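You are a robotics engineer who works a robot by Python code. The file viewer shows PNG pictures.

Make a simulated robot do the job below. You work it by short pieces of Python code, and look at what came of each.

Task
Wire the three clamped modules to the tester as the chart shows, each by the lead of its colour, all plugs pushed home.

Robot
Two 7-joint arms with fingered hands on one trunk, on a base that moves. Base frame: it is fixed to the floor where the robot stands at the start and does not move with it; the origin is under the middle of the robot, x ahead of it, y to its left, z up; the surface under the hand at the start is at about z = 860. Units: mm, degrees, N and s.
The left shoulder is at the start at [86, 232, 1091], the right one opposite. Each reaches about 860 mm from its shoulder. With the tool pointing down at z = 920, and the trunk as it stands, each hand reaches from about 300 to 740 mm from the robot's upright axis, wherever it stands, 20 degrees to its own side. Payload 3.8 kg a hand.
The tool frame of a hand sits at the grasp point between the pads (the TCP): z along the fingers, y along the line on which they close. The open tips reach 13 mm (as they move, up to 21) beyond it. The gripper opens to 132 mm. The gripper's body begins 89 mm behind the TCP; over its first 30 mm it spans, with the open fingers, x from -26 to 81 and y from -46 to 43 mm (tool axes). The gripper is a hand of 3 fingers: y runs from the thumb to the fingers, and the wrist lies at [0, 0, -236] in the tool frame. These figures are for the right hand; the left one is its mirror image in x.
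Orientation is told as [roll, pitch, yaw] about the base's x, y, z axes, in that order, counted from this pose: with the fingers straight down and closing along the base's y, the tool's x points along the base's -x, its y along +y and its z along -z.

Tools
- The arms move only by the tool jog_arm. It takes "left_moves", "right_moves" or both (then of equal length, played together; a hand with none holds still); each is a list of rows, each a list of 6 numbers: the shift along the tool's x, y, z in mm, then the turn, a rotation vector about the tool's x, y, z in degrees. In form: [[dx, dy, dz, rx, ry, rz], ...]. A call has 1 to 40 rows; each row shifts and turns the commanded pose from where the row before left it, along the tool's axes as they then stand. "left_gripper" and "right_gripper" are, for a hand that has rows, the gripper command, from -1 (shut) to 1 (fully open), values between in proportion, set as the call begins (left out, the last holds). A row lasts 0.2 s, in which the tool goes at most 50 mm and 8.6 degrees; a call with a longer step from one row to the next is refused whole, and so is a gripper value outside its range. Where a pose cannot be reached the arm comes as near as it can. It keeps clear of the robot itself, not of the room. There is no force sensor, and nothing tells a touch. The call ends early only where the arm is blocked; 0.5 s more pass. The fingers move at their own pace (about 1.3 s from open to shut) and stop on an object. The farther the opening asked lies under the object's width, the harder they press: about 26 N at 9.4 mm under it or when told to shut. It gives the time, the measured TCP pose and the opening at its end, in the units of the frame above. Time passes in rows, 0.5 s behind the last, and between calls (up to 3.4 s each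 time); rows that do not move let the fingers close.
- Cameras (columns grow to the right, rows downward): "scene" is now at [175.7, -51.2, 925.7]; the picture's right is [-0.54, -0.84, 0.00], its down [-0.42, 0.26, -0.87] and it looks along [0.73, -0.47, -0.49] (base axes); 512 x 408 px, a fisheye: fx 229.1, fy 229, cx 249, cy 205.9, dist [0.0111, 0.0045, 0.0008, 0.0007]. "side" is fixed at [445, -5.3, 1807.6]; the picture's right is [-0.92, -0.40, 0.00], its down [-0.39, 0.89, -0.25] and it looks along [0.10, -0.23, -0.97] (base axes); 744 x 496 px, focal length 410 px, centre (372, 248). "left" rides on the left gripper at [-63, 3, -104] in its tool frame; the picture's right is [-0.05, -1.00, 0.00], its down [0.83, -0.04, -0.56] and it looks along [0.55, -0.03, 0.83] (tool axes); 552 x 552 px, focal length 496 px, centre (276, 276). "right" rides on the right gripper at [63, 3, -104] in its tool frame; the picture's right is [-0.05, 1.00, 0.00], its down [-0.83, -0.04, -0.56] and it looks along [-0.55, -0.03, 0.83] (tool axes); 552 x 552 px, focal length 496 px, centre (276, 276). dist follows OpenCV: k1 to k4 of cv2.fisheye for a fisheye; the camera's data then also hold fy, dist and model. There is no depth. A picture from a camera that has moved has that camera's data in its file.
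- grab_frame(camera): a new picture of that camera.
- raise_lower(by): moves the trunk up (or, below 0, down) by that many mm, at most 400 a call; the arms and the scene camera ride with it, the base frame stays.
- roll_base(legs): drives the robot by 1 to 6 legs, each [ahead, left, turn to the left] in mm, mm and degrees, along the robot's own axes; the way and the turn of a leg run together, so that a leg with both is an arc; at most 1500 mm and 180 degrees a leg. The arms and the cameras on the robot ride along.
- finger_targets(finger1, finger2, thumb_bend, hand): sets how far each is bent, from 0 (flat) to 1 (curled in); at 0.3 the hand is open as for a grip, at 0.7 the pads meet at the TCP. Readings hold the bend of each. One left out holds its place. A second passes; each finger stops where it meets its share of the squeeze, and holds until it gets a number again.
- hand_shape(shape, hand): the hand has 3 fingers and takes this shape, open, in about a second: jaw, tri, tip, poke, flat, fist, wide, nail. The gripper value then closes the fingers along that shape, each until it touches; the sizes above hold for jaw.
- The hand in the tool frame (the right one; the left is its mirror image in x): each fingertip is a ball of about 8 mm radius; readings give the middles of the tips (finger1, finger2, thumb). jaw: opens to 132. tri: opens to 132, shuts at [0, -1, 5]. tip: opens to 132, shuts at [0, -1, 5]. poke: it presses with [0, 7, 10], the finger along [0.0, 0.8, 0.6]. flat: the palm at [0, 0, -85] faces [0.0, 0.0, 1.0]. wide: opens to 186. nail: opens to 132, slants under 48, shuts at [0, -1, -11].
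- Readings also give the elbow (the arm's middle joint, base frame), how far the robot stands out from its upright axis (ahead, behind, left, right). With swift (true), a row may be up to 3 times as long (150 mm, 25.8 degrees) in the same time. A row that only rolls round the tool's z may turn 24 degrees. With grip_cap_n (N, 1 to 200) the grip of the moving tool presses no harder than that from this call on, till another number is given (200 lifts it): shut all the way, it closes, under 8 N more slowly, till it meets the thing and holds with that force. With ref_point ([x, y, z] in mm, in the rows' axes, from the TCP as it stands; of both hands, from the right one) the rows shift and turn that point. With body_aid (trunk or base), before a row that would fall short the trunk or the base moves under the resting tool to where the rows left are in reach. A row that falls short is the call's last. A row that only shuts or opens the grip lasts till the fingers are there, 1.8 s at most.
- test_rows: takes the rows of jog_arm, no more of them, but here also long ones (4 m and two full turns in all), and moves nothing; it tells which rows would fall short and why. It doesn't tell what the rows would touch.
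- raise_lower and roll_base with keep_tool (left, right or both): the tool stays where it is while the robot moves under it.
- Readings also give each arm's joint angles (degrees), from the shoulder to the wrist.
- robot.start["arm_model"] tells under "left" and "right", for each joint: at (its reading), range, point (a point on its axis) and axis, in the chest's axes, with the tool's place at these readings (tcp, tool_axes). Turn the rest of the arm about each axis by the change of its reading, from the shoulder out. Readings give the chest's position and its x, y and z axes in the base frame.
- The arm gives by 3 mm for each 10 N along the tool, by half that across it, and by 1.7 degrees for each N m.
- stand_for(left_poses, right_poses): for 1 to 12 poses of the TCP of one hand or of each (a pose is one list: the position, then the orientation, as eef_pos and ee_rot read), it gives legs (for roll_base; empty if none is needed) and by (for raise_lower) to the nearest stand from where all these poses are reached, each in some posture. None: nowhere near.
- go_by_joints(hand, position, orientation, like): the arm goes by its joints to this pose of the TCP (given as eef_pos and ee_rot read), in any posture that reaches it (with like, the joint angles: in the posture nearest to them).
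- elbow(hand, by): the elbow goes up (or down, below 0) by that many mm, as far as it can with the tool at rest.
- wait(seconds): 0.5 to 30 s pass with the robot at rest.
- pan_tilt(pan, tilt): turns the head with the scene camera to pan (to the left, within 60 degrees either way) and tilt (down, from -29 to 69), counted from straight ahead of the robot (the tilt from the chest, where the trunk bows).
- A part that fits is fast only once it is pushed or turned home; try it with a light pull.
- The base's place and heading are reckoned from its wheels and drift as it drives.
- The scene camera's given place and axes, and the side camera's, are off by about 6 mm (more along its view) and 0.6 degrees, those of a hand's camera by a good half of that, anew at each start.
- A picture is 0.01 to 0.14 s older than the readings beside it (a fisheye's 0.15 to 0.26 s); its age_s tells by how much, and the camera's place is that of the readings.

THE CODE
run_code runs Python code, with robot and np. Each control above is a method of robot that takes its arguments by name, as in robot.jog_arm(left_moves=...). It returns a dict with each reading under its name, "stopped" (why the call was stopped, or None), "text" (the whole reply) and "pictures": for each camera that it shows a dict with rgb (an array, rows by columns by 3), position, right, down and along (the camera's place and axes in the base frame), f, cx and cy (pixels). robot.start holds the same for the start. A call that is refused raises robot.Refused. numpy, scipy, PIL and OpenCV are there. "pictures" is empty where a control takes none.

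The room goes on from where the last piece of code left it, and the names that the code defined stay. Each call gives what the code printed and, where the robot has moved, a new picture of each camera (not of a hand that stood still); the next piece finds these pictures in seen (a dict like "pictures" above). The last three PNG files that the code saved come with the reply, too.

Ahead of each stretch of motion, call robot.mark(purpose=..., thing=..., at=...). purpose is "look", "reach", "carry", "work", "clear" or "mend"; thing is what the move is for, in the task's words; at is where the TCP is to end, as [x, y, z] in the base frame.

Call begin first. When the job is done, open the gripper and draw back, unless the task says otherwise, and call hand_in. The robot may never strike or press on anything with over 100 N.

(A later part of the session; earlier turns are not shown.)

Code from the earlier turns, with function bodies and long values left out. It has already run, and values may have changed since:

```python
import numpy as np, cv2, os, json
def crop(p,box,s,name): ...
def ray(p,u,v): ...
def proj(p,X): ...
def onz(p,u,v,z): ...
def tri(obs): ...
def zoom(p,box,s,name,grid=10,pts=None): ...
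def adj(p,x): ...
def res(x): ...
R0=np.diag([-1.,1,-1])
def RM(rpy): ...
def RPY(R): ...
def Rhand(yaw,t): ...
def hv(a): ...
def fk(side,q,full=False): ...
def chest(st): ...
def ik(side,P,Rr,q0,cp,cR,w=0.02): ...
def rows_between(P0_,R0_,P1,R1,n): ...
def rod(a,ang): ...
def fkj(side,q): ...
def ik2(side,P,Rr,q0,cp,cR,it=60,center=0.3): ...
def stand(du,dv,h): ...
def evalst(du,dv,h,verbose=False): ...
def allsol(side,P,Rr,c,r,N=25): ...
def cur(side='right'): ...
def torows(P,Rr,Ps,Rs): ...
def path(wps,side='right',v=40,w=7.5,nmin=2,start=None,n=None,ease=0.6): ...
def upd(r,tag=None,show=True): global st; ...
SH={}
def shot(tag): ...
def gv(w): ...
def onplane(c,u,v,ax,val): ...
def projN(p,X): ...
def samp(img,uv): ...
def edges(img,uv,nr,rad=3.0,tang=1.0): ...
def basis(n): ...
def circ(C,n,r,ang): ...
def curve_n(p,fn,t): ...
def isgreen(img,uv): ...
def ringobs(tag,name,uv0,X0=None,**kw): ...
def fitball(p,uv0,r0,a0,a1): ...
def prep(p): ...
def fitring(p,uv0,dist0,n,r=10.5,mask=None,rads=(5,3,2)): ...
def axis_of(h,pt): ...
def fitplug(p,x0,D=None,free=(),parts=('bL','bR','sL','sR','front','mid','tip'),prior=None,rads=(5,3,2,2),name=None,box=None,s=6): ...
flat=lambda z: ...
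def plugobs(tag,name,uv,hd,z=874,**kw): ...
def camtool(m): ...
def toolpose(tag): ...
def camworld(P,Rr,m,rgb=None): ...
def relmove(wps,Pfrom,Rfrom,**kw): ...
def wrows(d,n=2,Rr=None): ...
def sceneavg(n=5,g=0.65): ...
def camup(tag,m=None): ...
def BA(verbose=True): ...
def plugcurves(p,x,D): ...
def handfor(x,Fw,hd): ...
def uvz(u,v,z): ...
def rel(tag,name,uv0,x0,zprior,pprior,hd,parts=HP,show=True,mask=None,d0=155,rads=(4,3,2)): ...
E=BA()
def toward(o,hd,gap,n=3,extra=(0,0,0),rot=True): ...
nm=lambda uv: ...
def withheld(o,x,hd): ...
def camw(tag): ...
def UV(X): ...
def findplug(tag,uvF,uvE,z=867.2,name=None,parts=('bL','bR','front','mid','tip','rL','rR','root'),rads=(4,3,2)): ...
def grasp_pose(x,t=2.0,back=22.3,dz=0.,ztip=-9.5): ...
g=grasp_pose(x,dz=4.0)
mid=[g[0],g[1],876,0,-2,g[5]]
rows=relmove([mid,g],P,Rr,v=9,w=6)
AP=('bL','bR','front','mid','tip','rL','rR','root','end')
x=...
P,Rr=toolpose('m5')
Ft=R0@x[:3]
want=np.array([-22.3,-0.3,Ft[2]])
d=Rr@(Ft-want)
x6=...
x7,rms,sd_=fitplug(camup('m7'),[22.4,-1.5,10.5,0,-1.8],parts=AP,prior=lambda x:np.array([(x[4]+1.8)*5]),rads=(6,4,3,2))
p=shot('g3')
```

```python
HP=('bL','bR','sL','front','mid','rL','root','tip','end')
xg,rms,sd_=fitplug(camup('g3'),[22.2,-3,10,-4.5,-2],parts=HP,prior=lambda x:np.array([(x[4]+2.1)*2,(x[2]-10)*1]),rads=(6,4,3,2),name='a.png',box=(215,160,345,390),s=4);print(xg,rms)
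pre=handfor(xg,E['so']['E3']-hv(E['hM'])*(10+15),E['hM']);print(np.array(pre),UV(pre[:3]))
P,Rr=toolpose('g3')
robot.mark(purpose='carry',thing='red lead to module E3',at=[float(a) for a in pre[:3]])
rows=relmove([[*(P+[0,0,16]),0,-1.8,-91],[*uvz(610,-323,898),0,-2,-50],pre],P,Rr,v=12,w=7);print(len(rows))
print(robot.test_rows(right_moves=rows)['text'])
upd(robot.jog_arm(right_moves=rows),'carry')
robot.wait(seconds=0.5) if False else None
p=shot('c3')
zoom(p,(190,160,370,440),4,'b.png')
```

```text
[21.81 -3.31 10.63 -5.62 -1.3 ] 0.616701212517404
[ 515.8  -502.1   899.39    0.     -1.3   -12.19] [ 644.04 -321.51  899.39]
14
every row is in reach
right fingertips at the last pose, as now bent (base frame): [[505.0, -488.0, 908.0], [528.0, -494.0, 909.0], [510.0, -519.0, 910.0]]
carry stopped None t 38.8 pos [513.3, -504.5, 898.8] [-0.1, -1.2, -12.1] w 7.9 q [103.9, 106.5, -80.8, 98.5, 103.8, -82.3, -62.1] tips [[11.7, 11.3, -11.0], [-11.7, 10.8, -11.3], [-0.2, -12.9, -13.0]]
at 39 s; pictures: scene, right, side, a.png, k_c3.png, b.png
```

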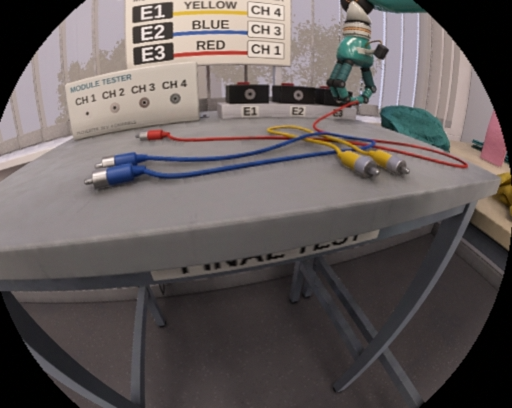

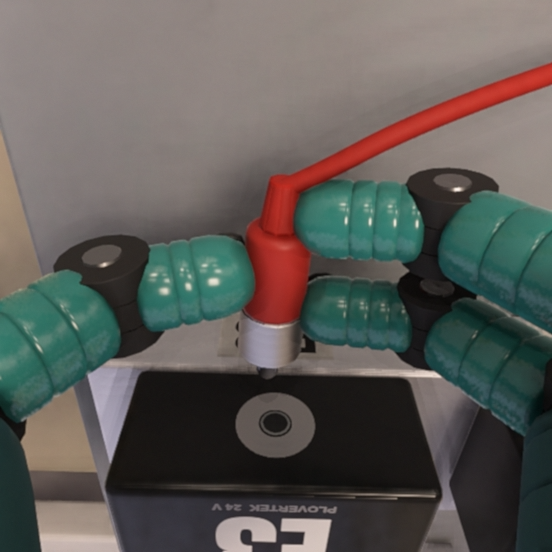

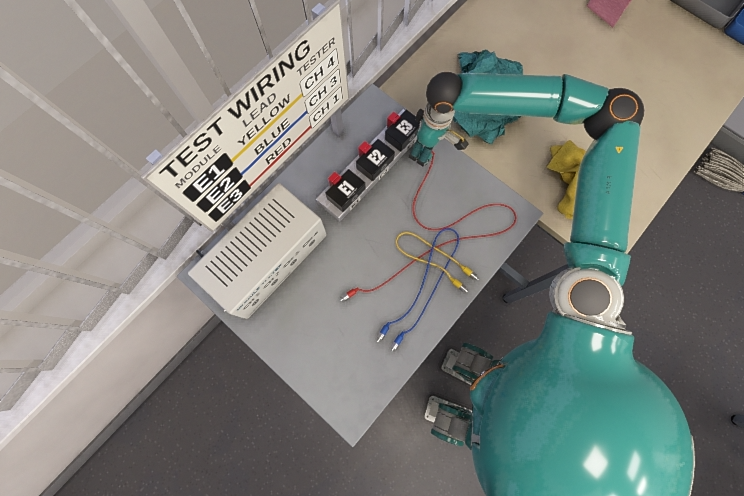

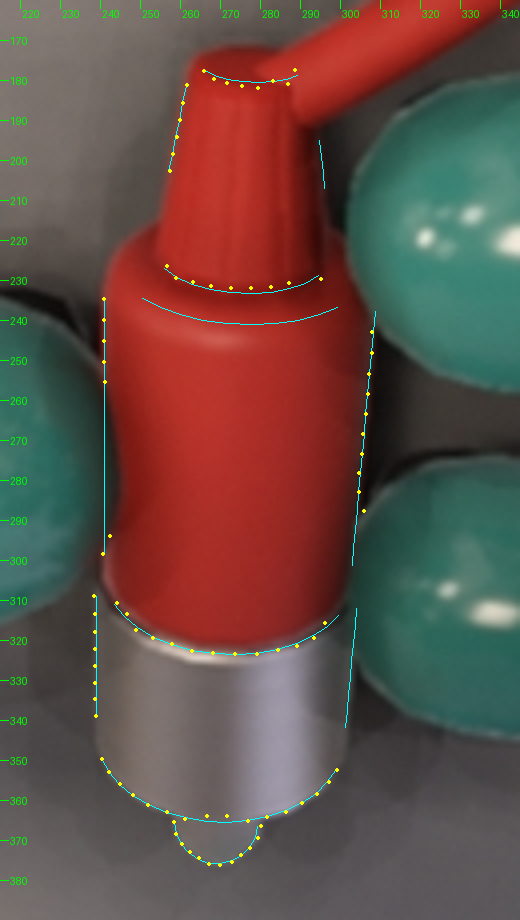

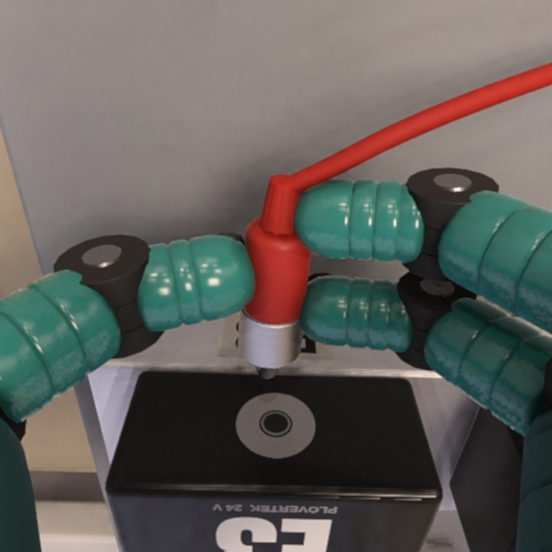

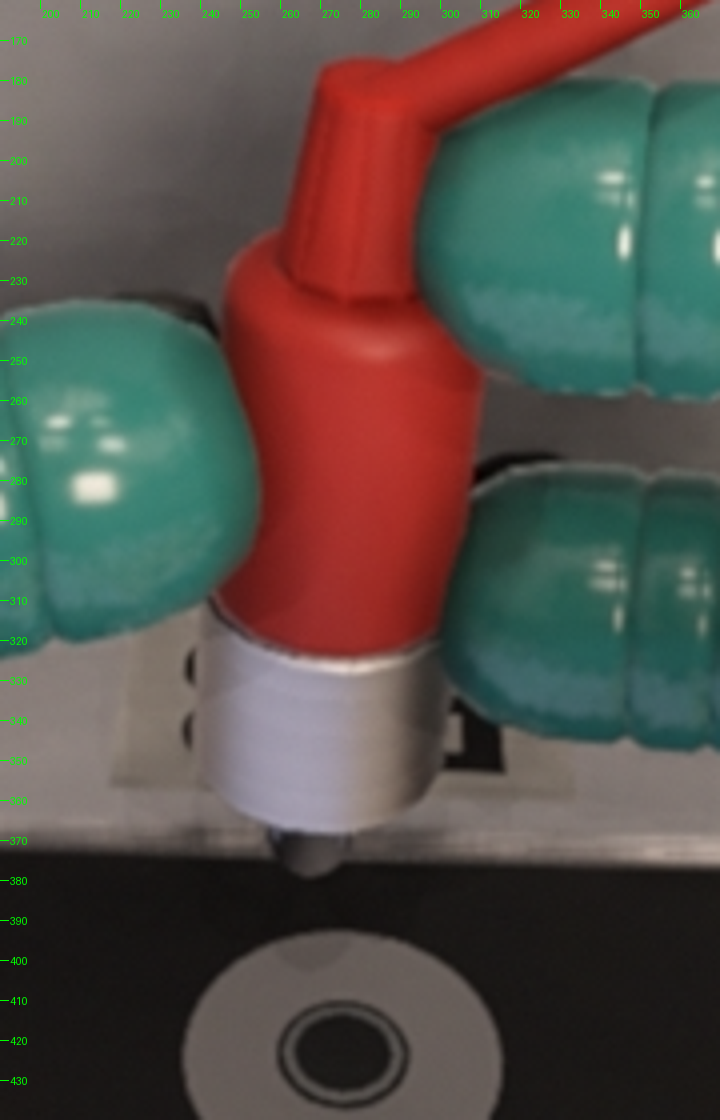

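```python
p=shot('c3')
o=rel('c3','E3',(275,424),[22.5,-3.6,10,-8,-1.5],(10,0.3),(-1.5,0.3),E['hM'],d0=135,parts=('bL','bR','sL','front','mid','rL','root','tip','end'))
x,rms,sd_=fitplug(camup('c3'),o['x'],parts=('bR','sL','sR','front','mid','rL','root','tip'),prior=lambda x:np.array([(x[4]+1.5)*0.1,(x[2]-10)*0.1]),rads=(3,2),name='b.png',box=(215,160,345,390),s=5);print(x,rms,sd_)
ps=sceneavg(8)
print('scene: ring',proj(ps,o['C']),'relief end',proj(ps,o['F']-o['a']*43.4),'tip',proj(ps,o['tip']))
zoom(ps,(320,80,380,120),18,'c.png',grid=5)
```

```text
ring [ 560.93 -516.86  912.23] rms 0.09 72 | held [24.05 -3.78  9.22 -8.36 -0.06] rms 0.76 
 socket-tip (along,left,up) [13.91  3.11  3.74] plug heading -20.4 pitch 1.2
[24.38 -3.74  8.89 -8.22 -0.37] 0.6965736494348748 [0.18 0.03 0.18 0.07 0.21]
scene: ring [337.63  99.37] relief end [356.11 104.95] tip [342.11 101.69]
at 47 s; pictures: a.png, b.png, c.png
```

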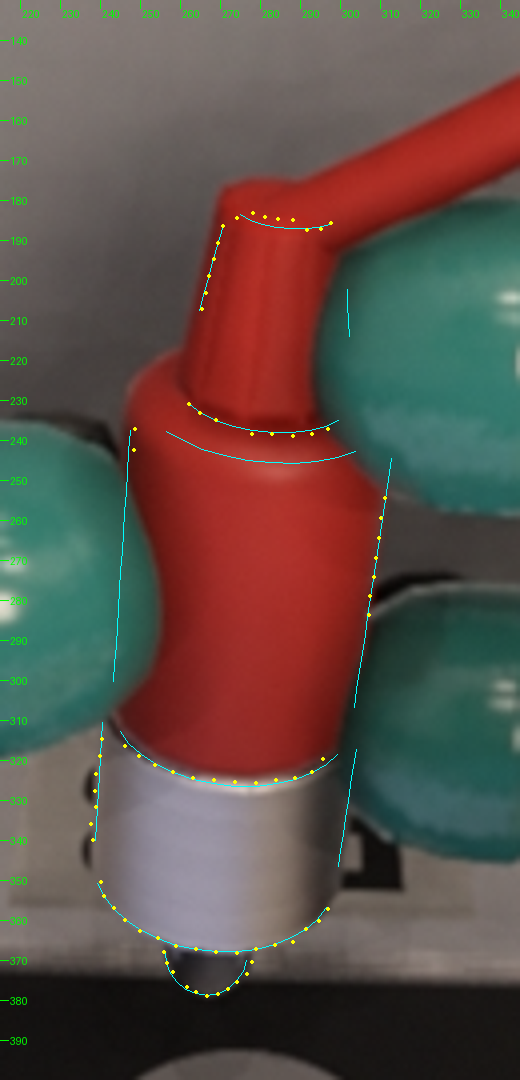

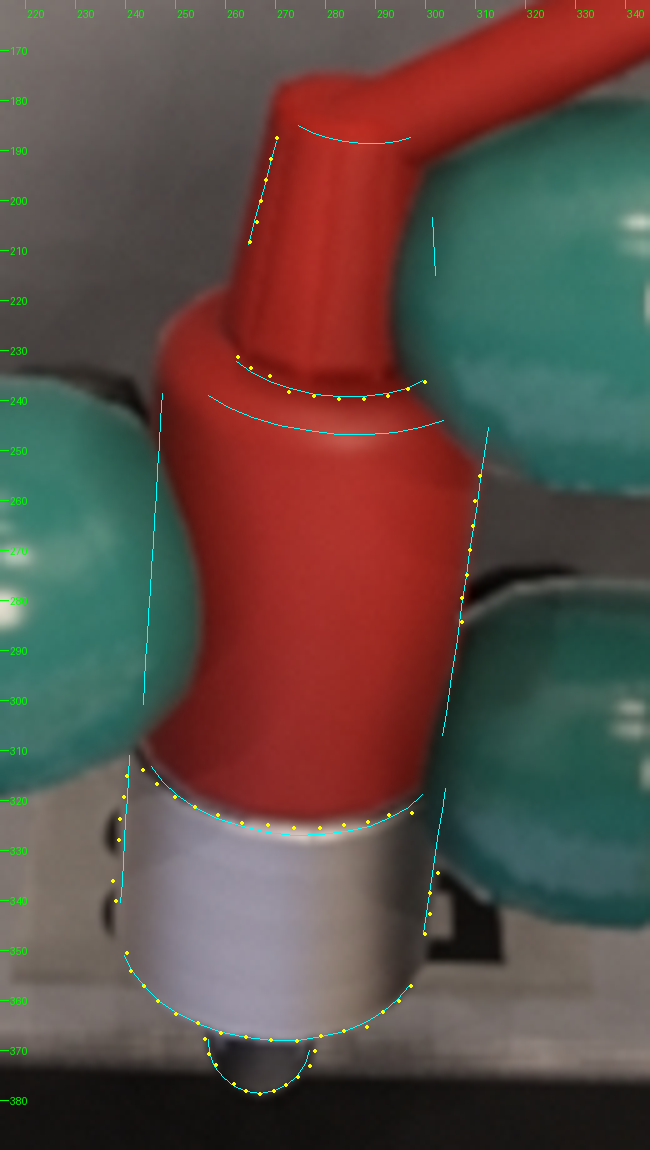

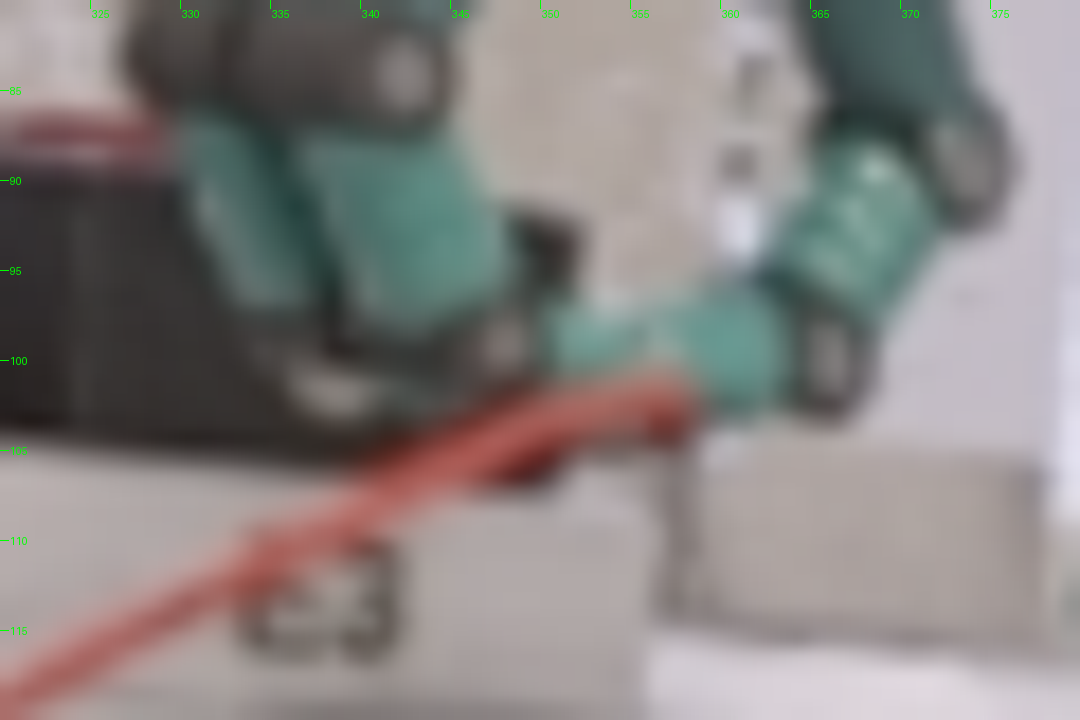

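```python
x,rms,sd_=fitplug(camup('c3'),[23.2,-3.7,10.1,-8.2,-1.6],parts=('bR','sL','front','mid','rL','tip'),prior=lambda x:np.array([(x[4]+1.6)*5,(x[2]-10.1)*5]),rads=(3,2),name='a.png',box=(215,160,345,390),s=5);print(x,rms)
o3=withheld(o,x,E['hM'])
def stretch(p,box,s,name,lo,hi):
    g=np.asarray(p['rgb'],float);g=np.clip((g-lo)/(hi-lo),0,1)*255;return zoom(g,box,s,name,grid=5)
acc=np.mean([np.asarray(robot.grab_frame(camera='right')['pictures']['right']['rgb'],float) for i in range(3)],0)
stretch({'rgb':acc},(235,360,315,440),11,'b.png',55,125)
stretch(SH['c1']['p'],(240,305,320,385),11,'c.png',55,125)
```

```text
[23.13 -3.69 10.09 -8.32 -0.81] 0.6415430514501804
 socket-tip (along,left,up) [14.85  3.11  3.02] plug heading -20.4 pitch 0.4
at 52 s; pictures: a.png, b.png, c.png
```

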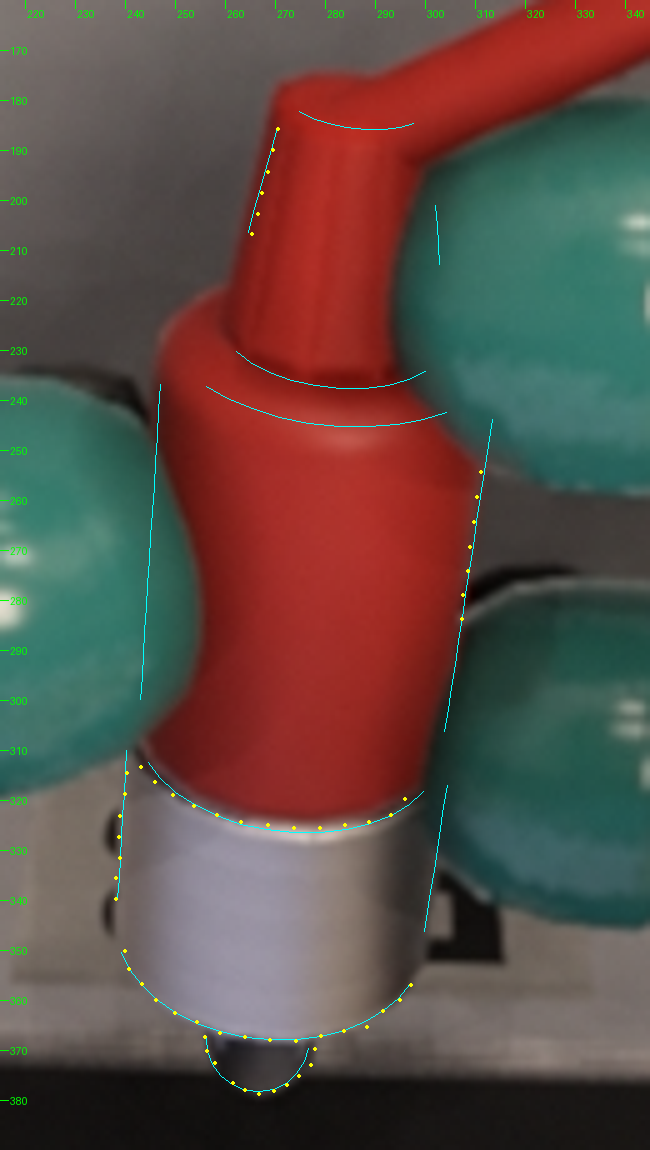

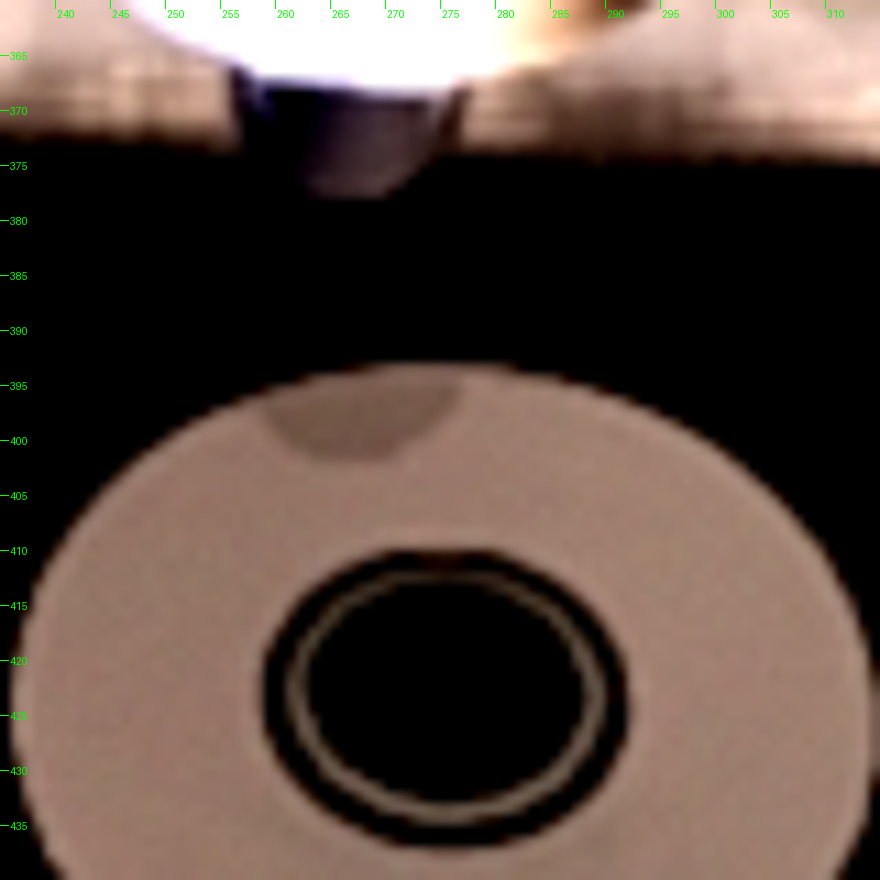

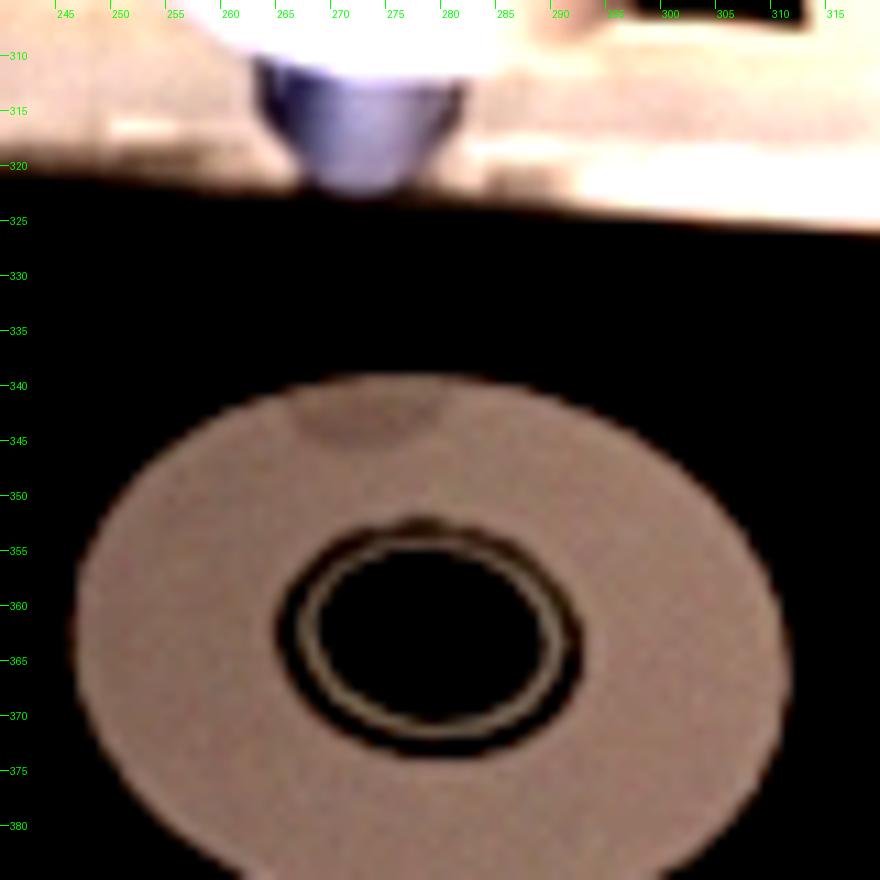

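```python
held=np.array([23.1,-3.7,10.1,-8.2,-1.5]);o3=withheld(o,held,E['hM'])
rows=toward(o3,E['hM'],3.0,extra=(0,-0.6,-0.2));print(np.array(rows).sum(0))
upd(robot.jog_arm(right_moves=rows),'near')
p=shot('c4')
nm=lambda uv:~((uv[:,1]<374)&(uv[:,0]>238)&(uv[:,0]<300))
def ringonly(tag,uv0,hd,x,d0=122,mask=nm):
    P,Rr=toolpose(tag);cw=camworld(P,Rr,E['m'],SH[tag]['p']['rgb'])
    C,rms,e=fitring(cw,uv0,d0,hv(hd),r=10.5*E['scale'],mask=mask,rads=(8,5,3,2))
    print('ring',C,UV(C),'px',projN(cw,C)[0],'rms %.2f'%rms,len(e));o=withheld(dict(C=C,P=P,R=Rr,e=e),x,hd)
    zoom(p,(205,290,335,440),7,'a.png',pts=np.vstack([e[::3],projN(cw,o['tip']),projN(cw,C)]));return o
o4=ringonly('c4',(265,385),E['hM'],held)
```

```text
socket-tip (along,left,up) [14.87  3.1   3.13] plug heading -20.3 pitch -0.3
[-11.99  -0.28  -2.49  -0.02  -0.28  -2.45]
near stopped None t 56.3 pos [524.4, -506.4, 899.8] [-0.4, -1.5, -9.9] w 7.8 q [104.0, 104.7, -80.2, 95.9, 103.4, -82.9, -65.0] tips [[11.7, 11.3, -11.0], [-11.7, 10.8, -11.3], [-0.2, -12.9, -13.0]]
ring [ 559.83 -516.55  911.57] [ 690.37 -321.89  911.57] px [265.96 384.25] rms 0.10 51
 socket-tip (along,left,up) [3.03 0.25 0.41] plug heading -18.0 pitch 0.1
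at 57 s; pictures: scene, right, side, k_c4.png, a.png
```

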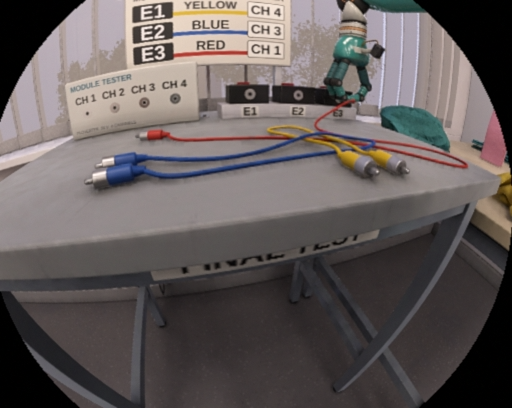

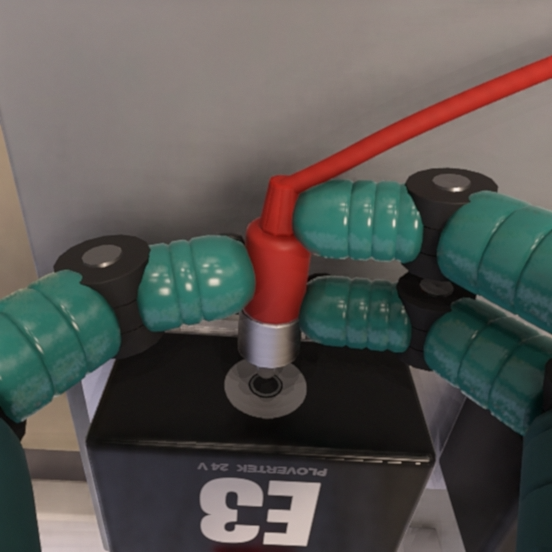

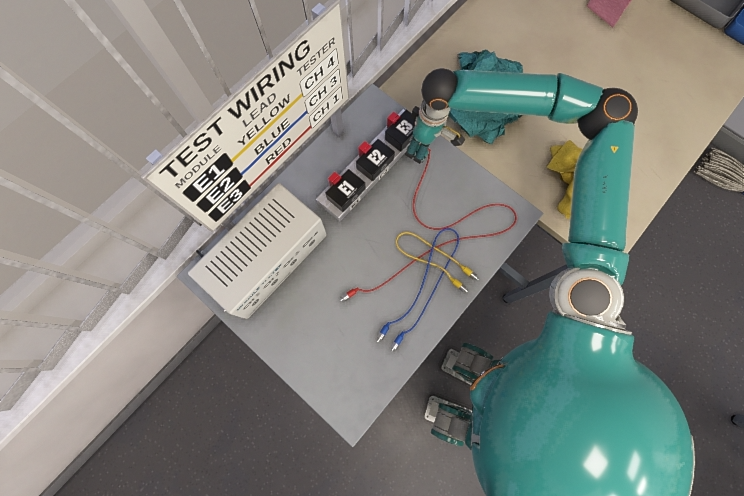

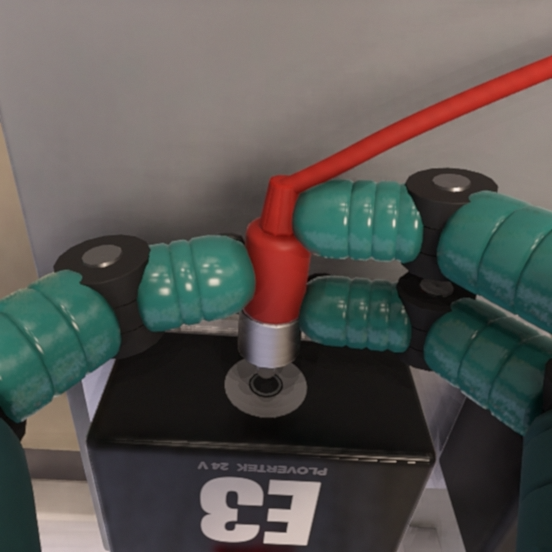

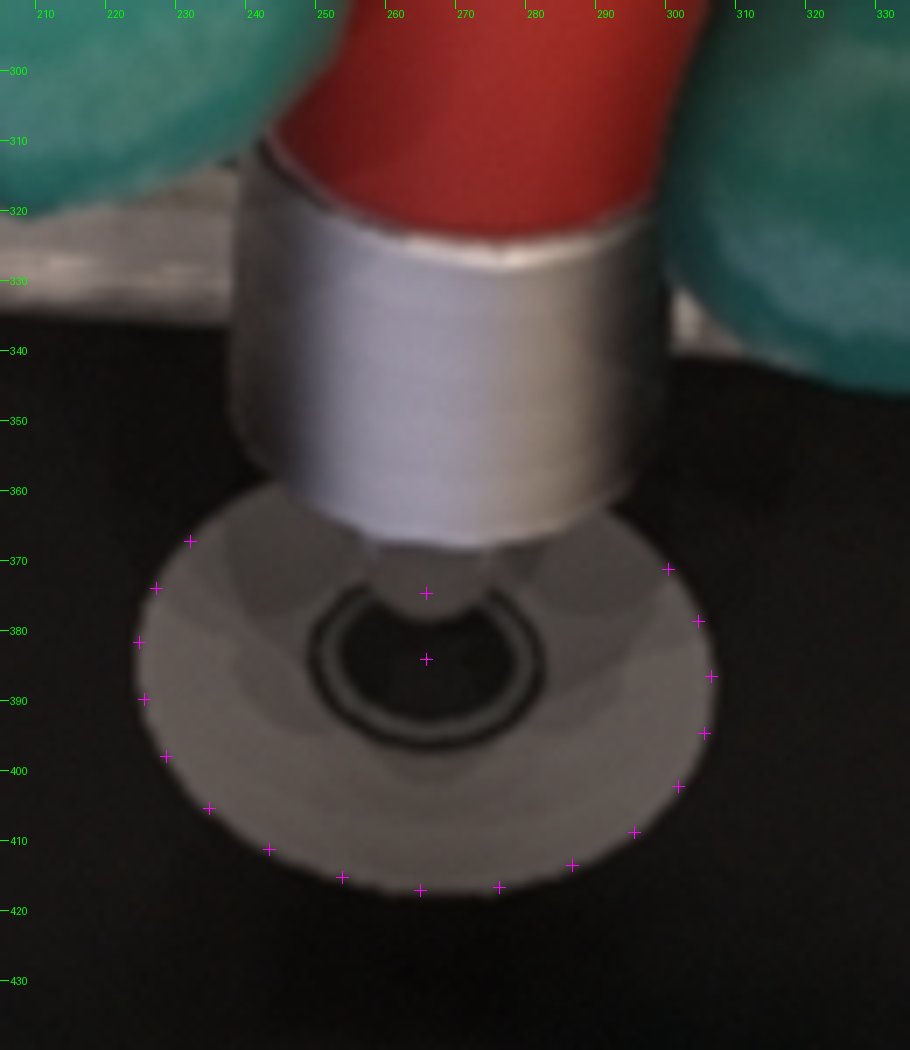

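```python
hd=E['hM']
robot.mark(purpose='work',thing='red plug into module E3',at=[float(a) for a in o4['P']+hv(hd)*13])
upd(robot.jog_arm(right_moves=wrows(hv(hd)*6.0+[0,0,0.1],3)),'in1')
p=shot('i2')
o5=ringonly('i2',(267,366),hd,held,d0=118,mask=lambda uv:~((uv[:,1]<372)&(uv[:,0]>232)&(uv[:,0]<306)))
zoom(p,(200,160,350,410),4,'b.png')
```

```text
in1 stopped None t 58.5 pos [530.9, -506.7, 900.6] [-0.3, -1.4, -9.8] w 7.4 q [103.9, 103.7, -80.0, 94.4, 103.3, -83.2, -65.4] tips [[11.7, 11.3, -11.0], [-11.6, 9.4, -10.5], [-0.2, -12.9, -13.0]]
ring [ 559.93 -516.36  911.45] [ 690.41 -321.68  911.45] px [264.23 368.55] rms 0.09 43
 socket-tip (along,left,up) [-2.55 -0.59  0.37] plug heading -17.9 pitch -0.0
at 59 s; pictures: scene, right, side, k_i2.png, a.png, b.png
```

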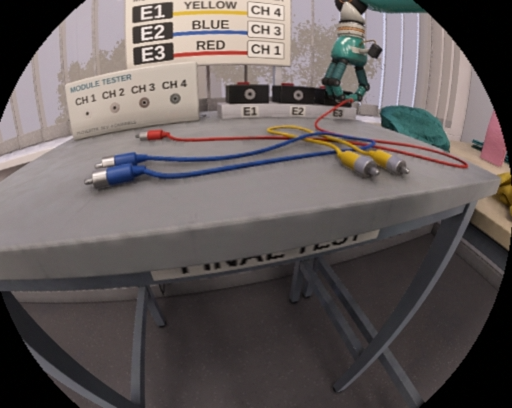

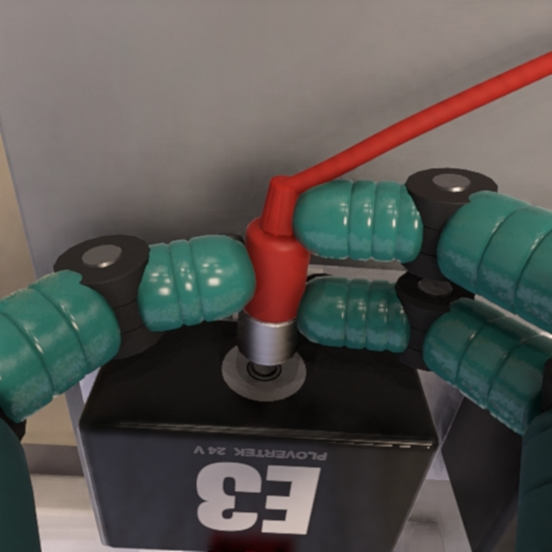

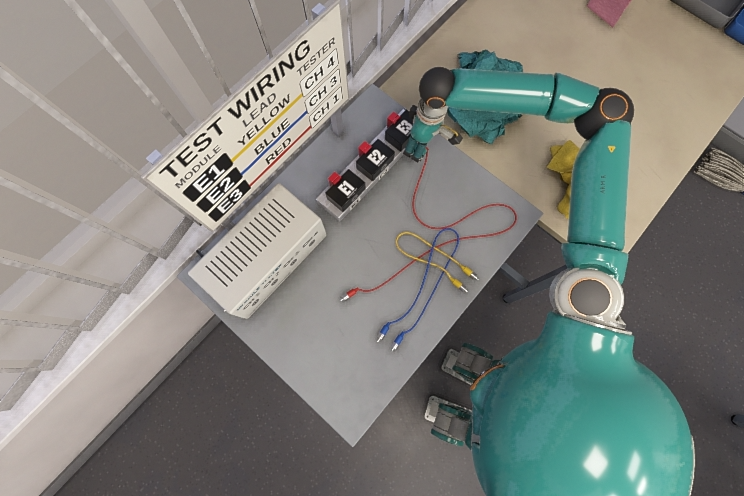

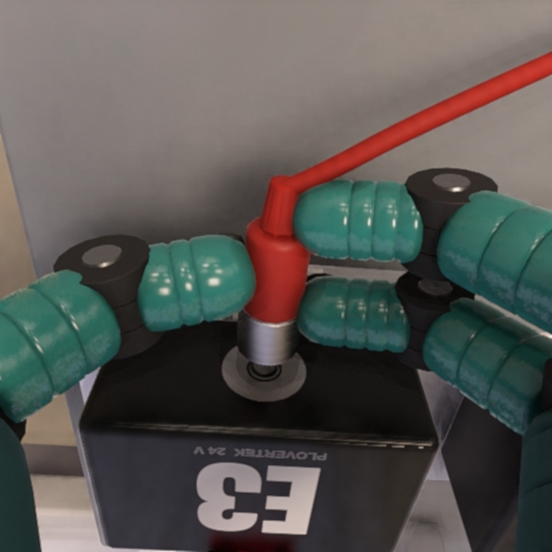

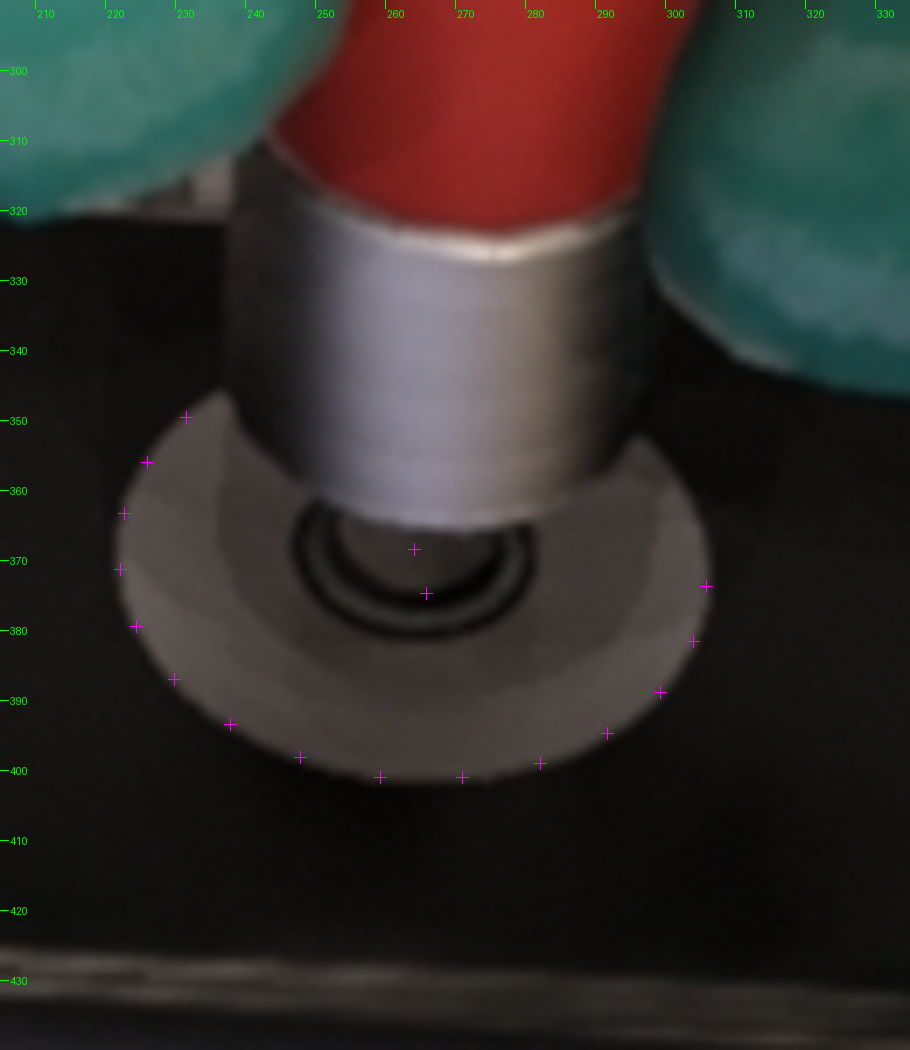

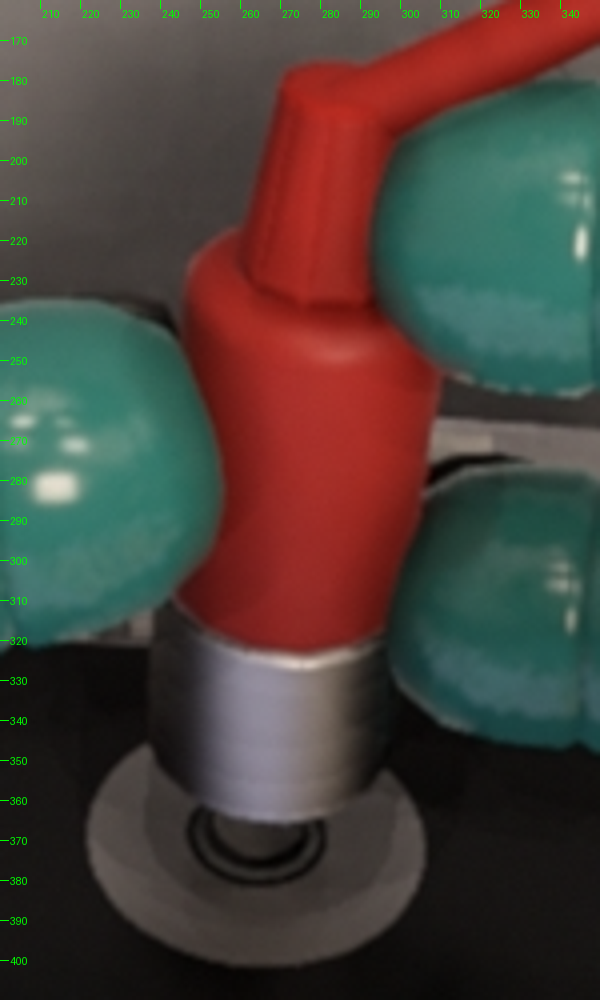

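```python
upd(robot.jog_arm(right_moves=wrows(hv(hd)*7.0-hv(hd+90)*0.4+[0,0,-0.7],3)),'in2')
p=shot('i3')
o6=ringonly('i3',(267,347),hd,held,d0=114,mask=lambda uv:~((uv[:,1]<369)&(uv[:,0]>232)&(uv[:,0]<320)))
zoom(p,(200,160,350,410),4,'b.png')
```

```text
in2 stopped None t 59.9 pos [534.3, -509.6, 899.4] [-0.2, -1.4, -9.7] w 6.4 q [103.8, 103.0, -79.9, 92.9, 103.3, -83.5, -66.2] tips [[11.7, 11.3, -11.0], [-12.2, 10.7, -10.7], [-0.2, -12.9, -13.0]]
ring [ 560.72 -517.14  910.54] [ 691.4  -322.18  910.54] px [269.04 356.4 ] rms 0.13 38
 socket-tip (along,left,up) [-6.46  0.31 -0.03] plug heading -17.8 pitch -0.1
at 60 s; pictures: scene, right, side, k_i3.png, a.png, b.png
```

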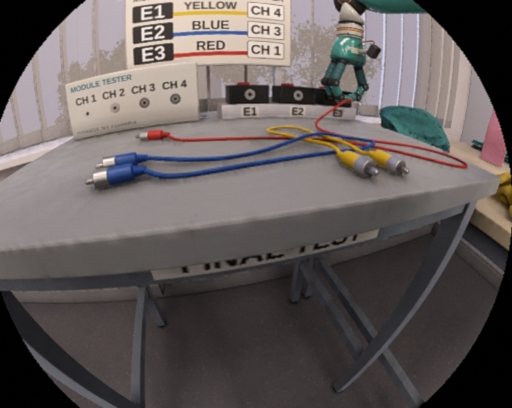

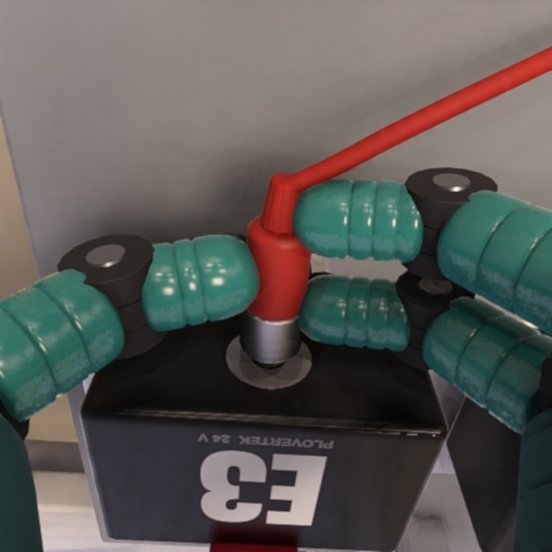

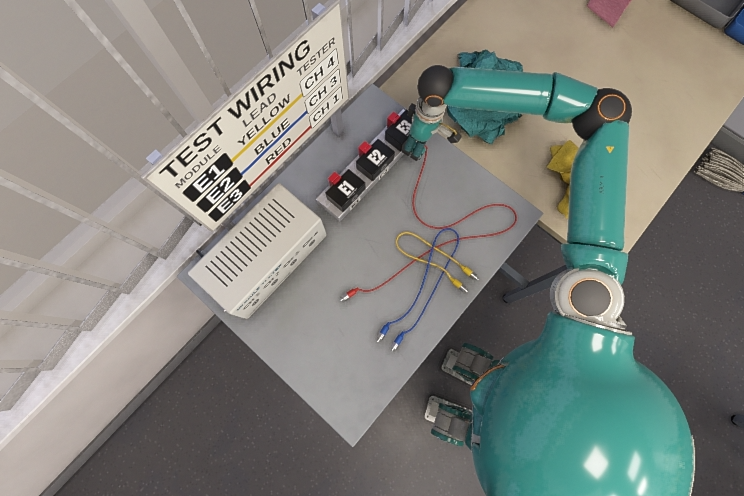

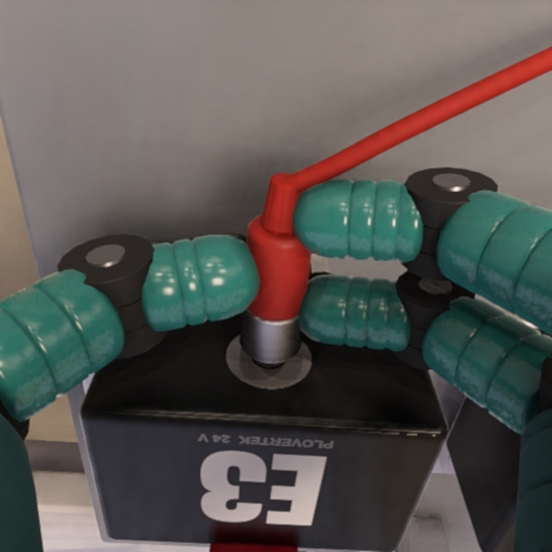

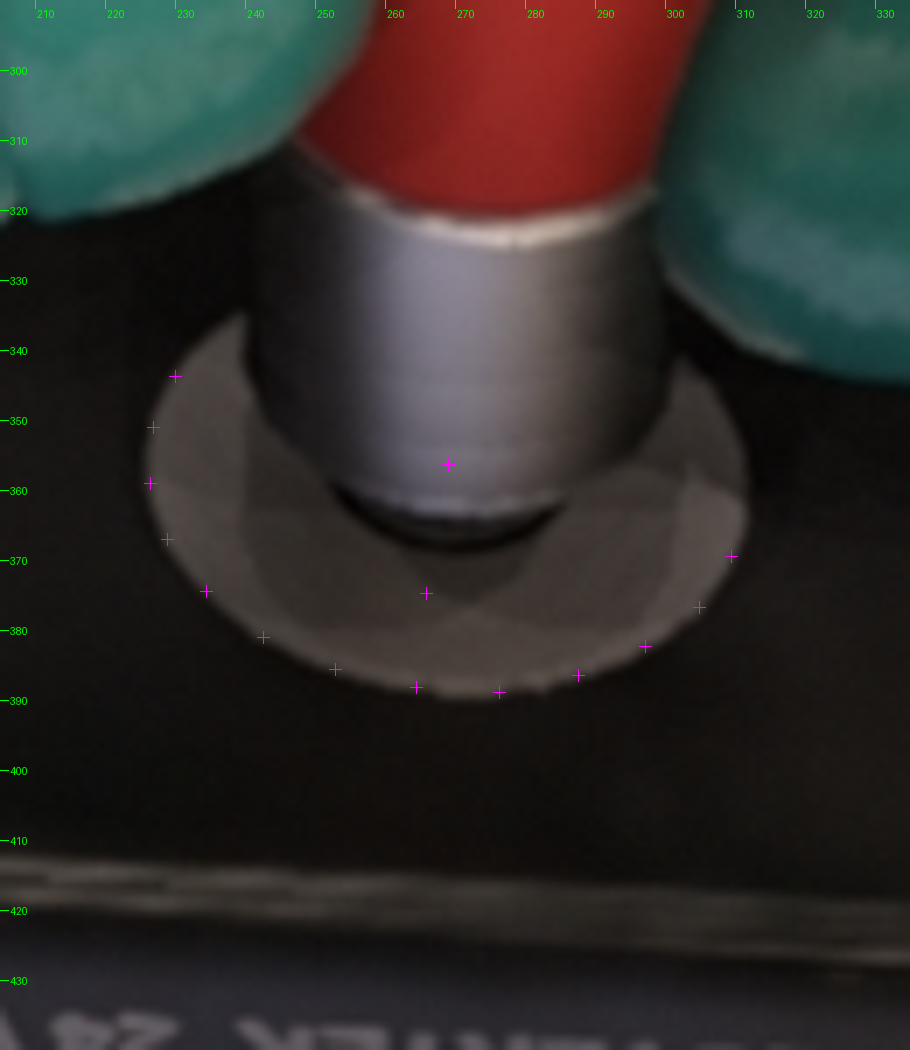

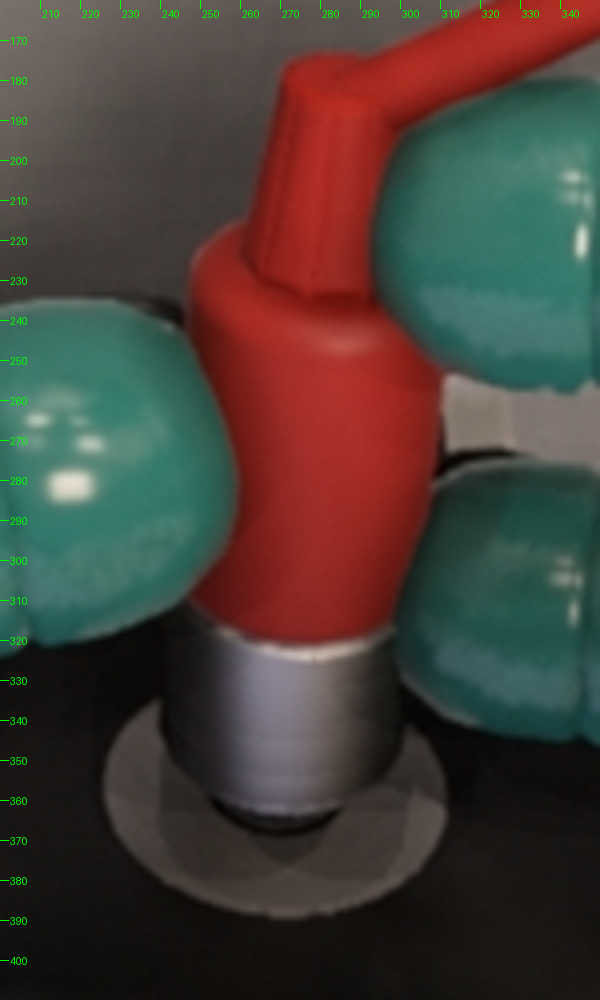

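```python
upd(robot.jog_arm(right_moves=wrows(hv(hd)*5.0,3)),'in3')
p=shot('i4')
o7=ringonly('i4',(269,345),hd,held,d0=112,mask=lambda uv:~((uv[:,1]<366)&(uv[:,0]>234)&(uv[:,0]<320)))
zoom(p,(200,160,350,410),4,'b.png')
```

```text
in3 stopped None t 61.0 pos [540.6, -510.1, 901.0] [-0.3, -1.4, -9.7] w 6.2 q [103.8, 102.2, -79.7, 91.7, 103.2, -83.7, -66.6] tips [[11.7, 11.3, -11.0], [-12.2, 10.7, -10.7], [-0.2, -12.9, -13.0]]
ring [ 561.22 -516.29  910.9 ] [ 691.62 -321.22  910.9 ] px [270.  341.1] rms 0.13 29
 socket-tip (along,left,up) [-11.13   0.18  -0.5 ] plug heading -17.9 pitch -0.0
at 61 s; pictures: scene, right, side, k_i4.png, a.png, b.png
```

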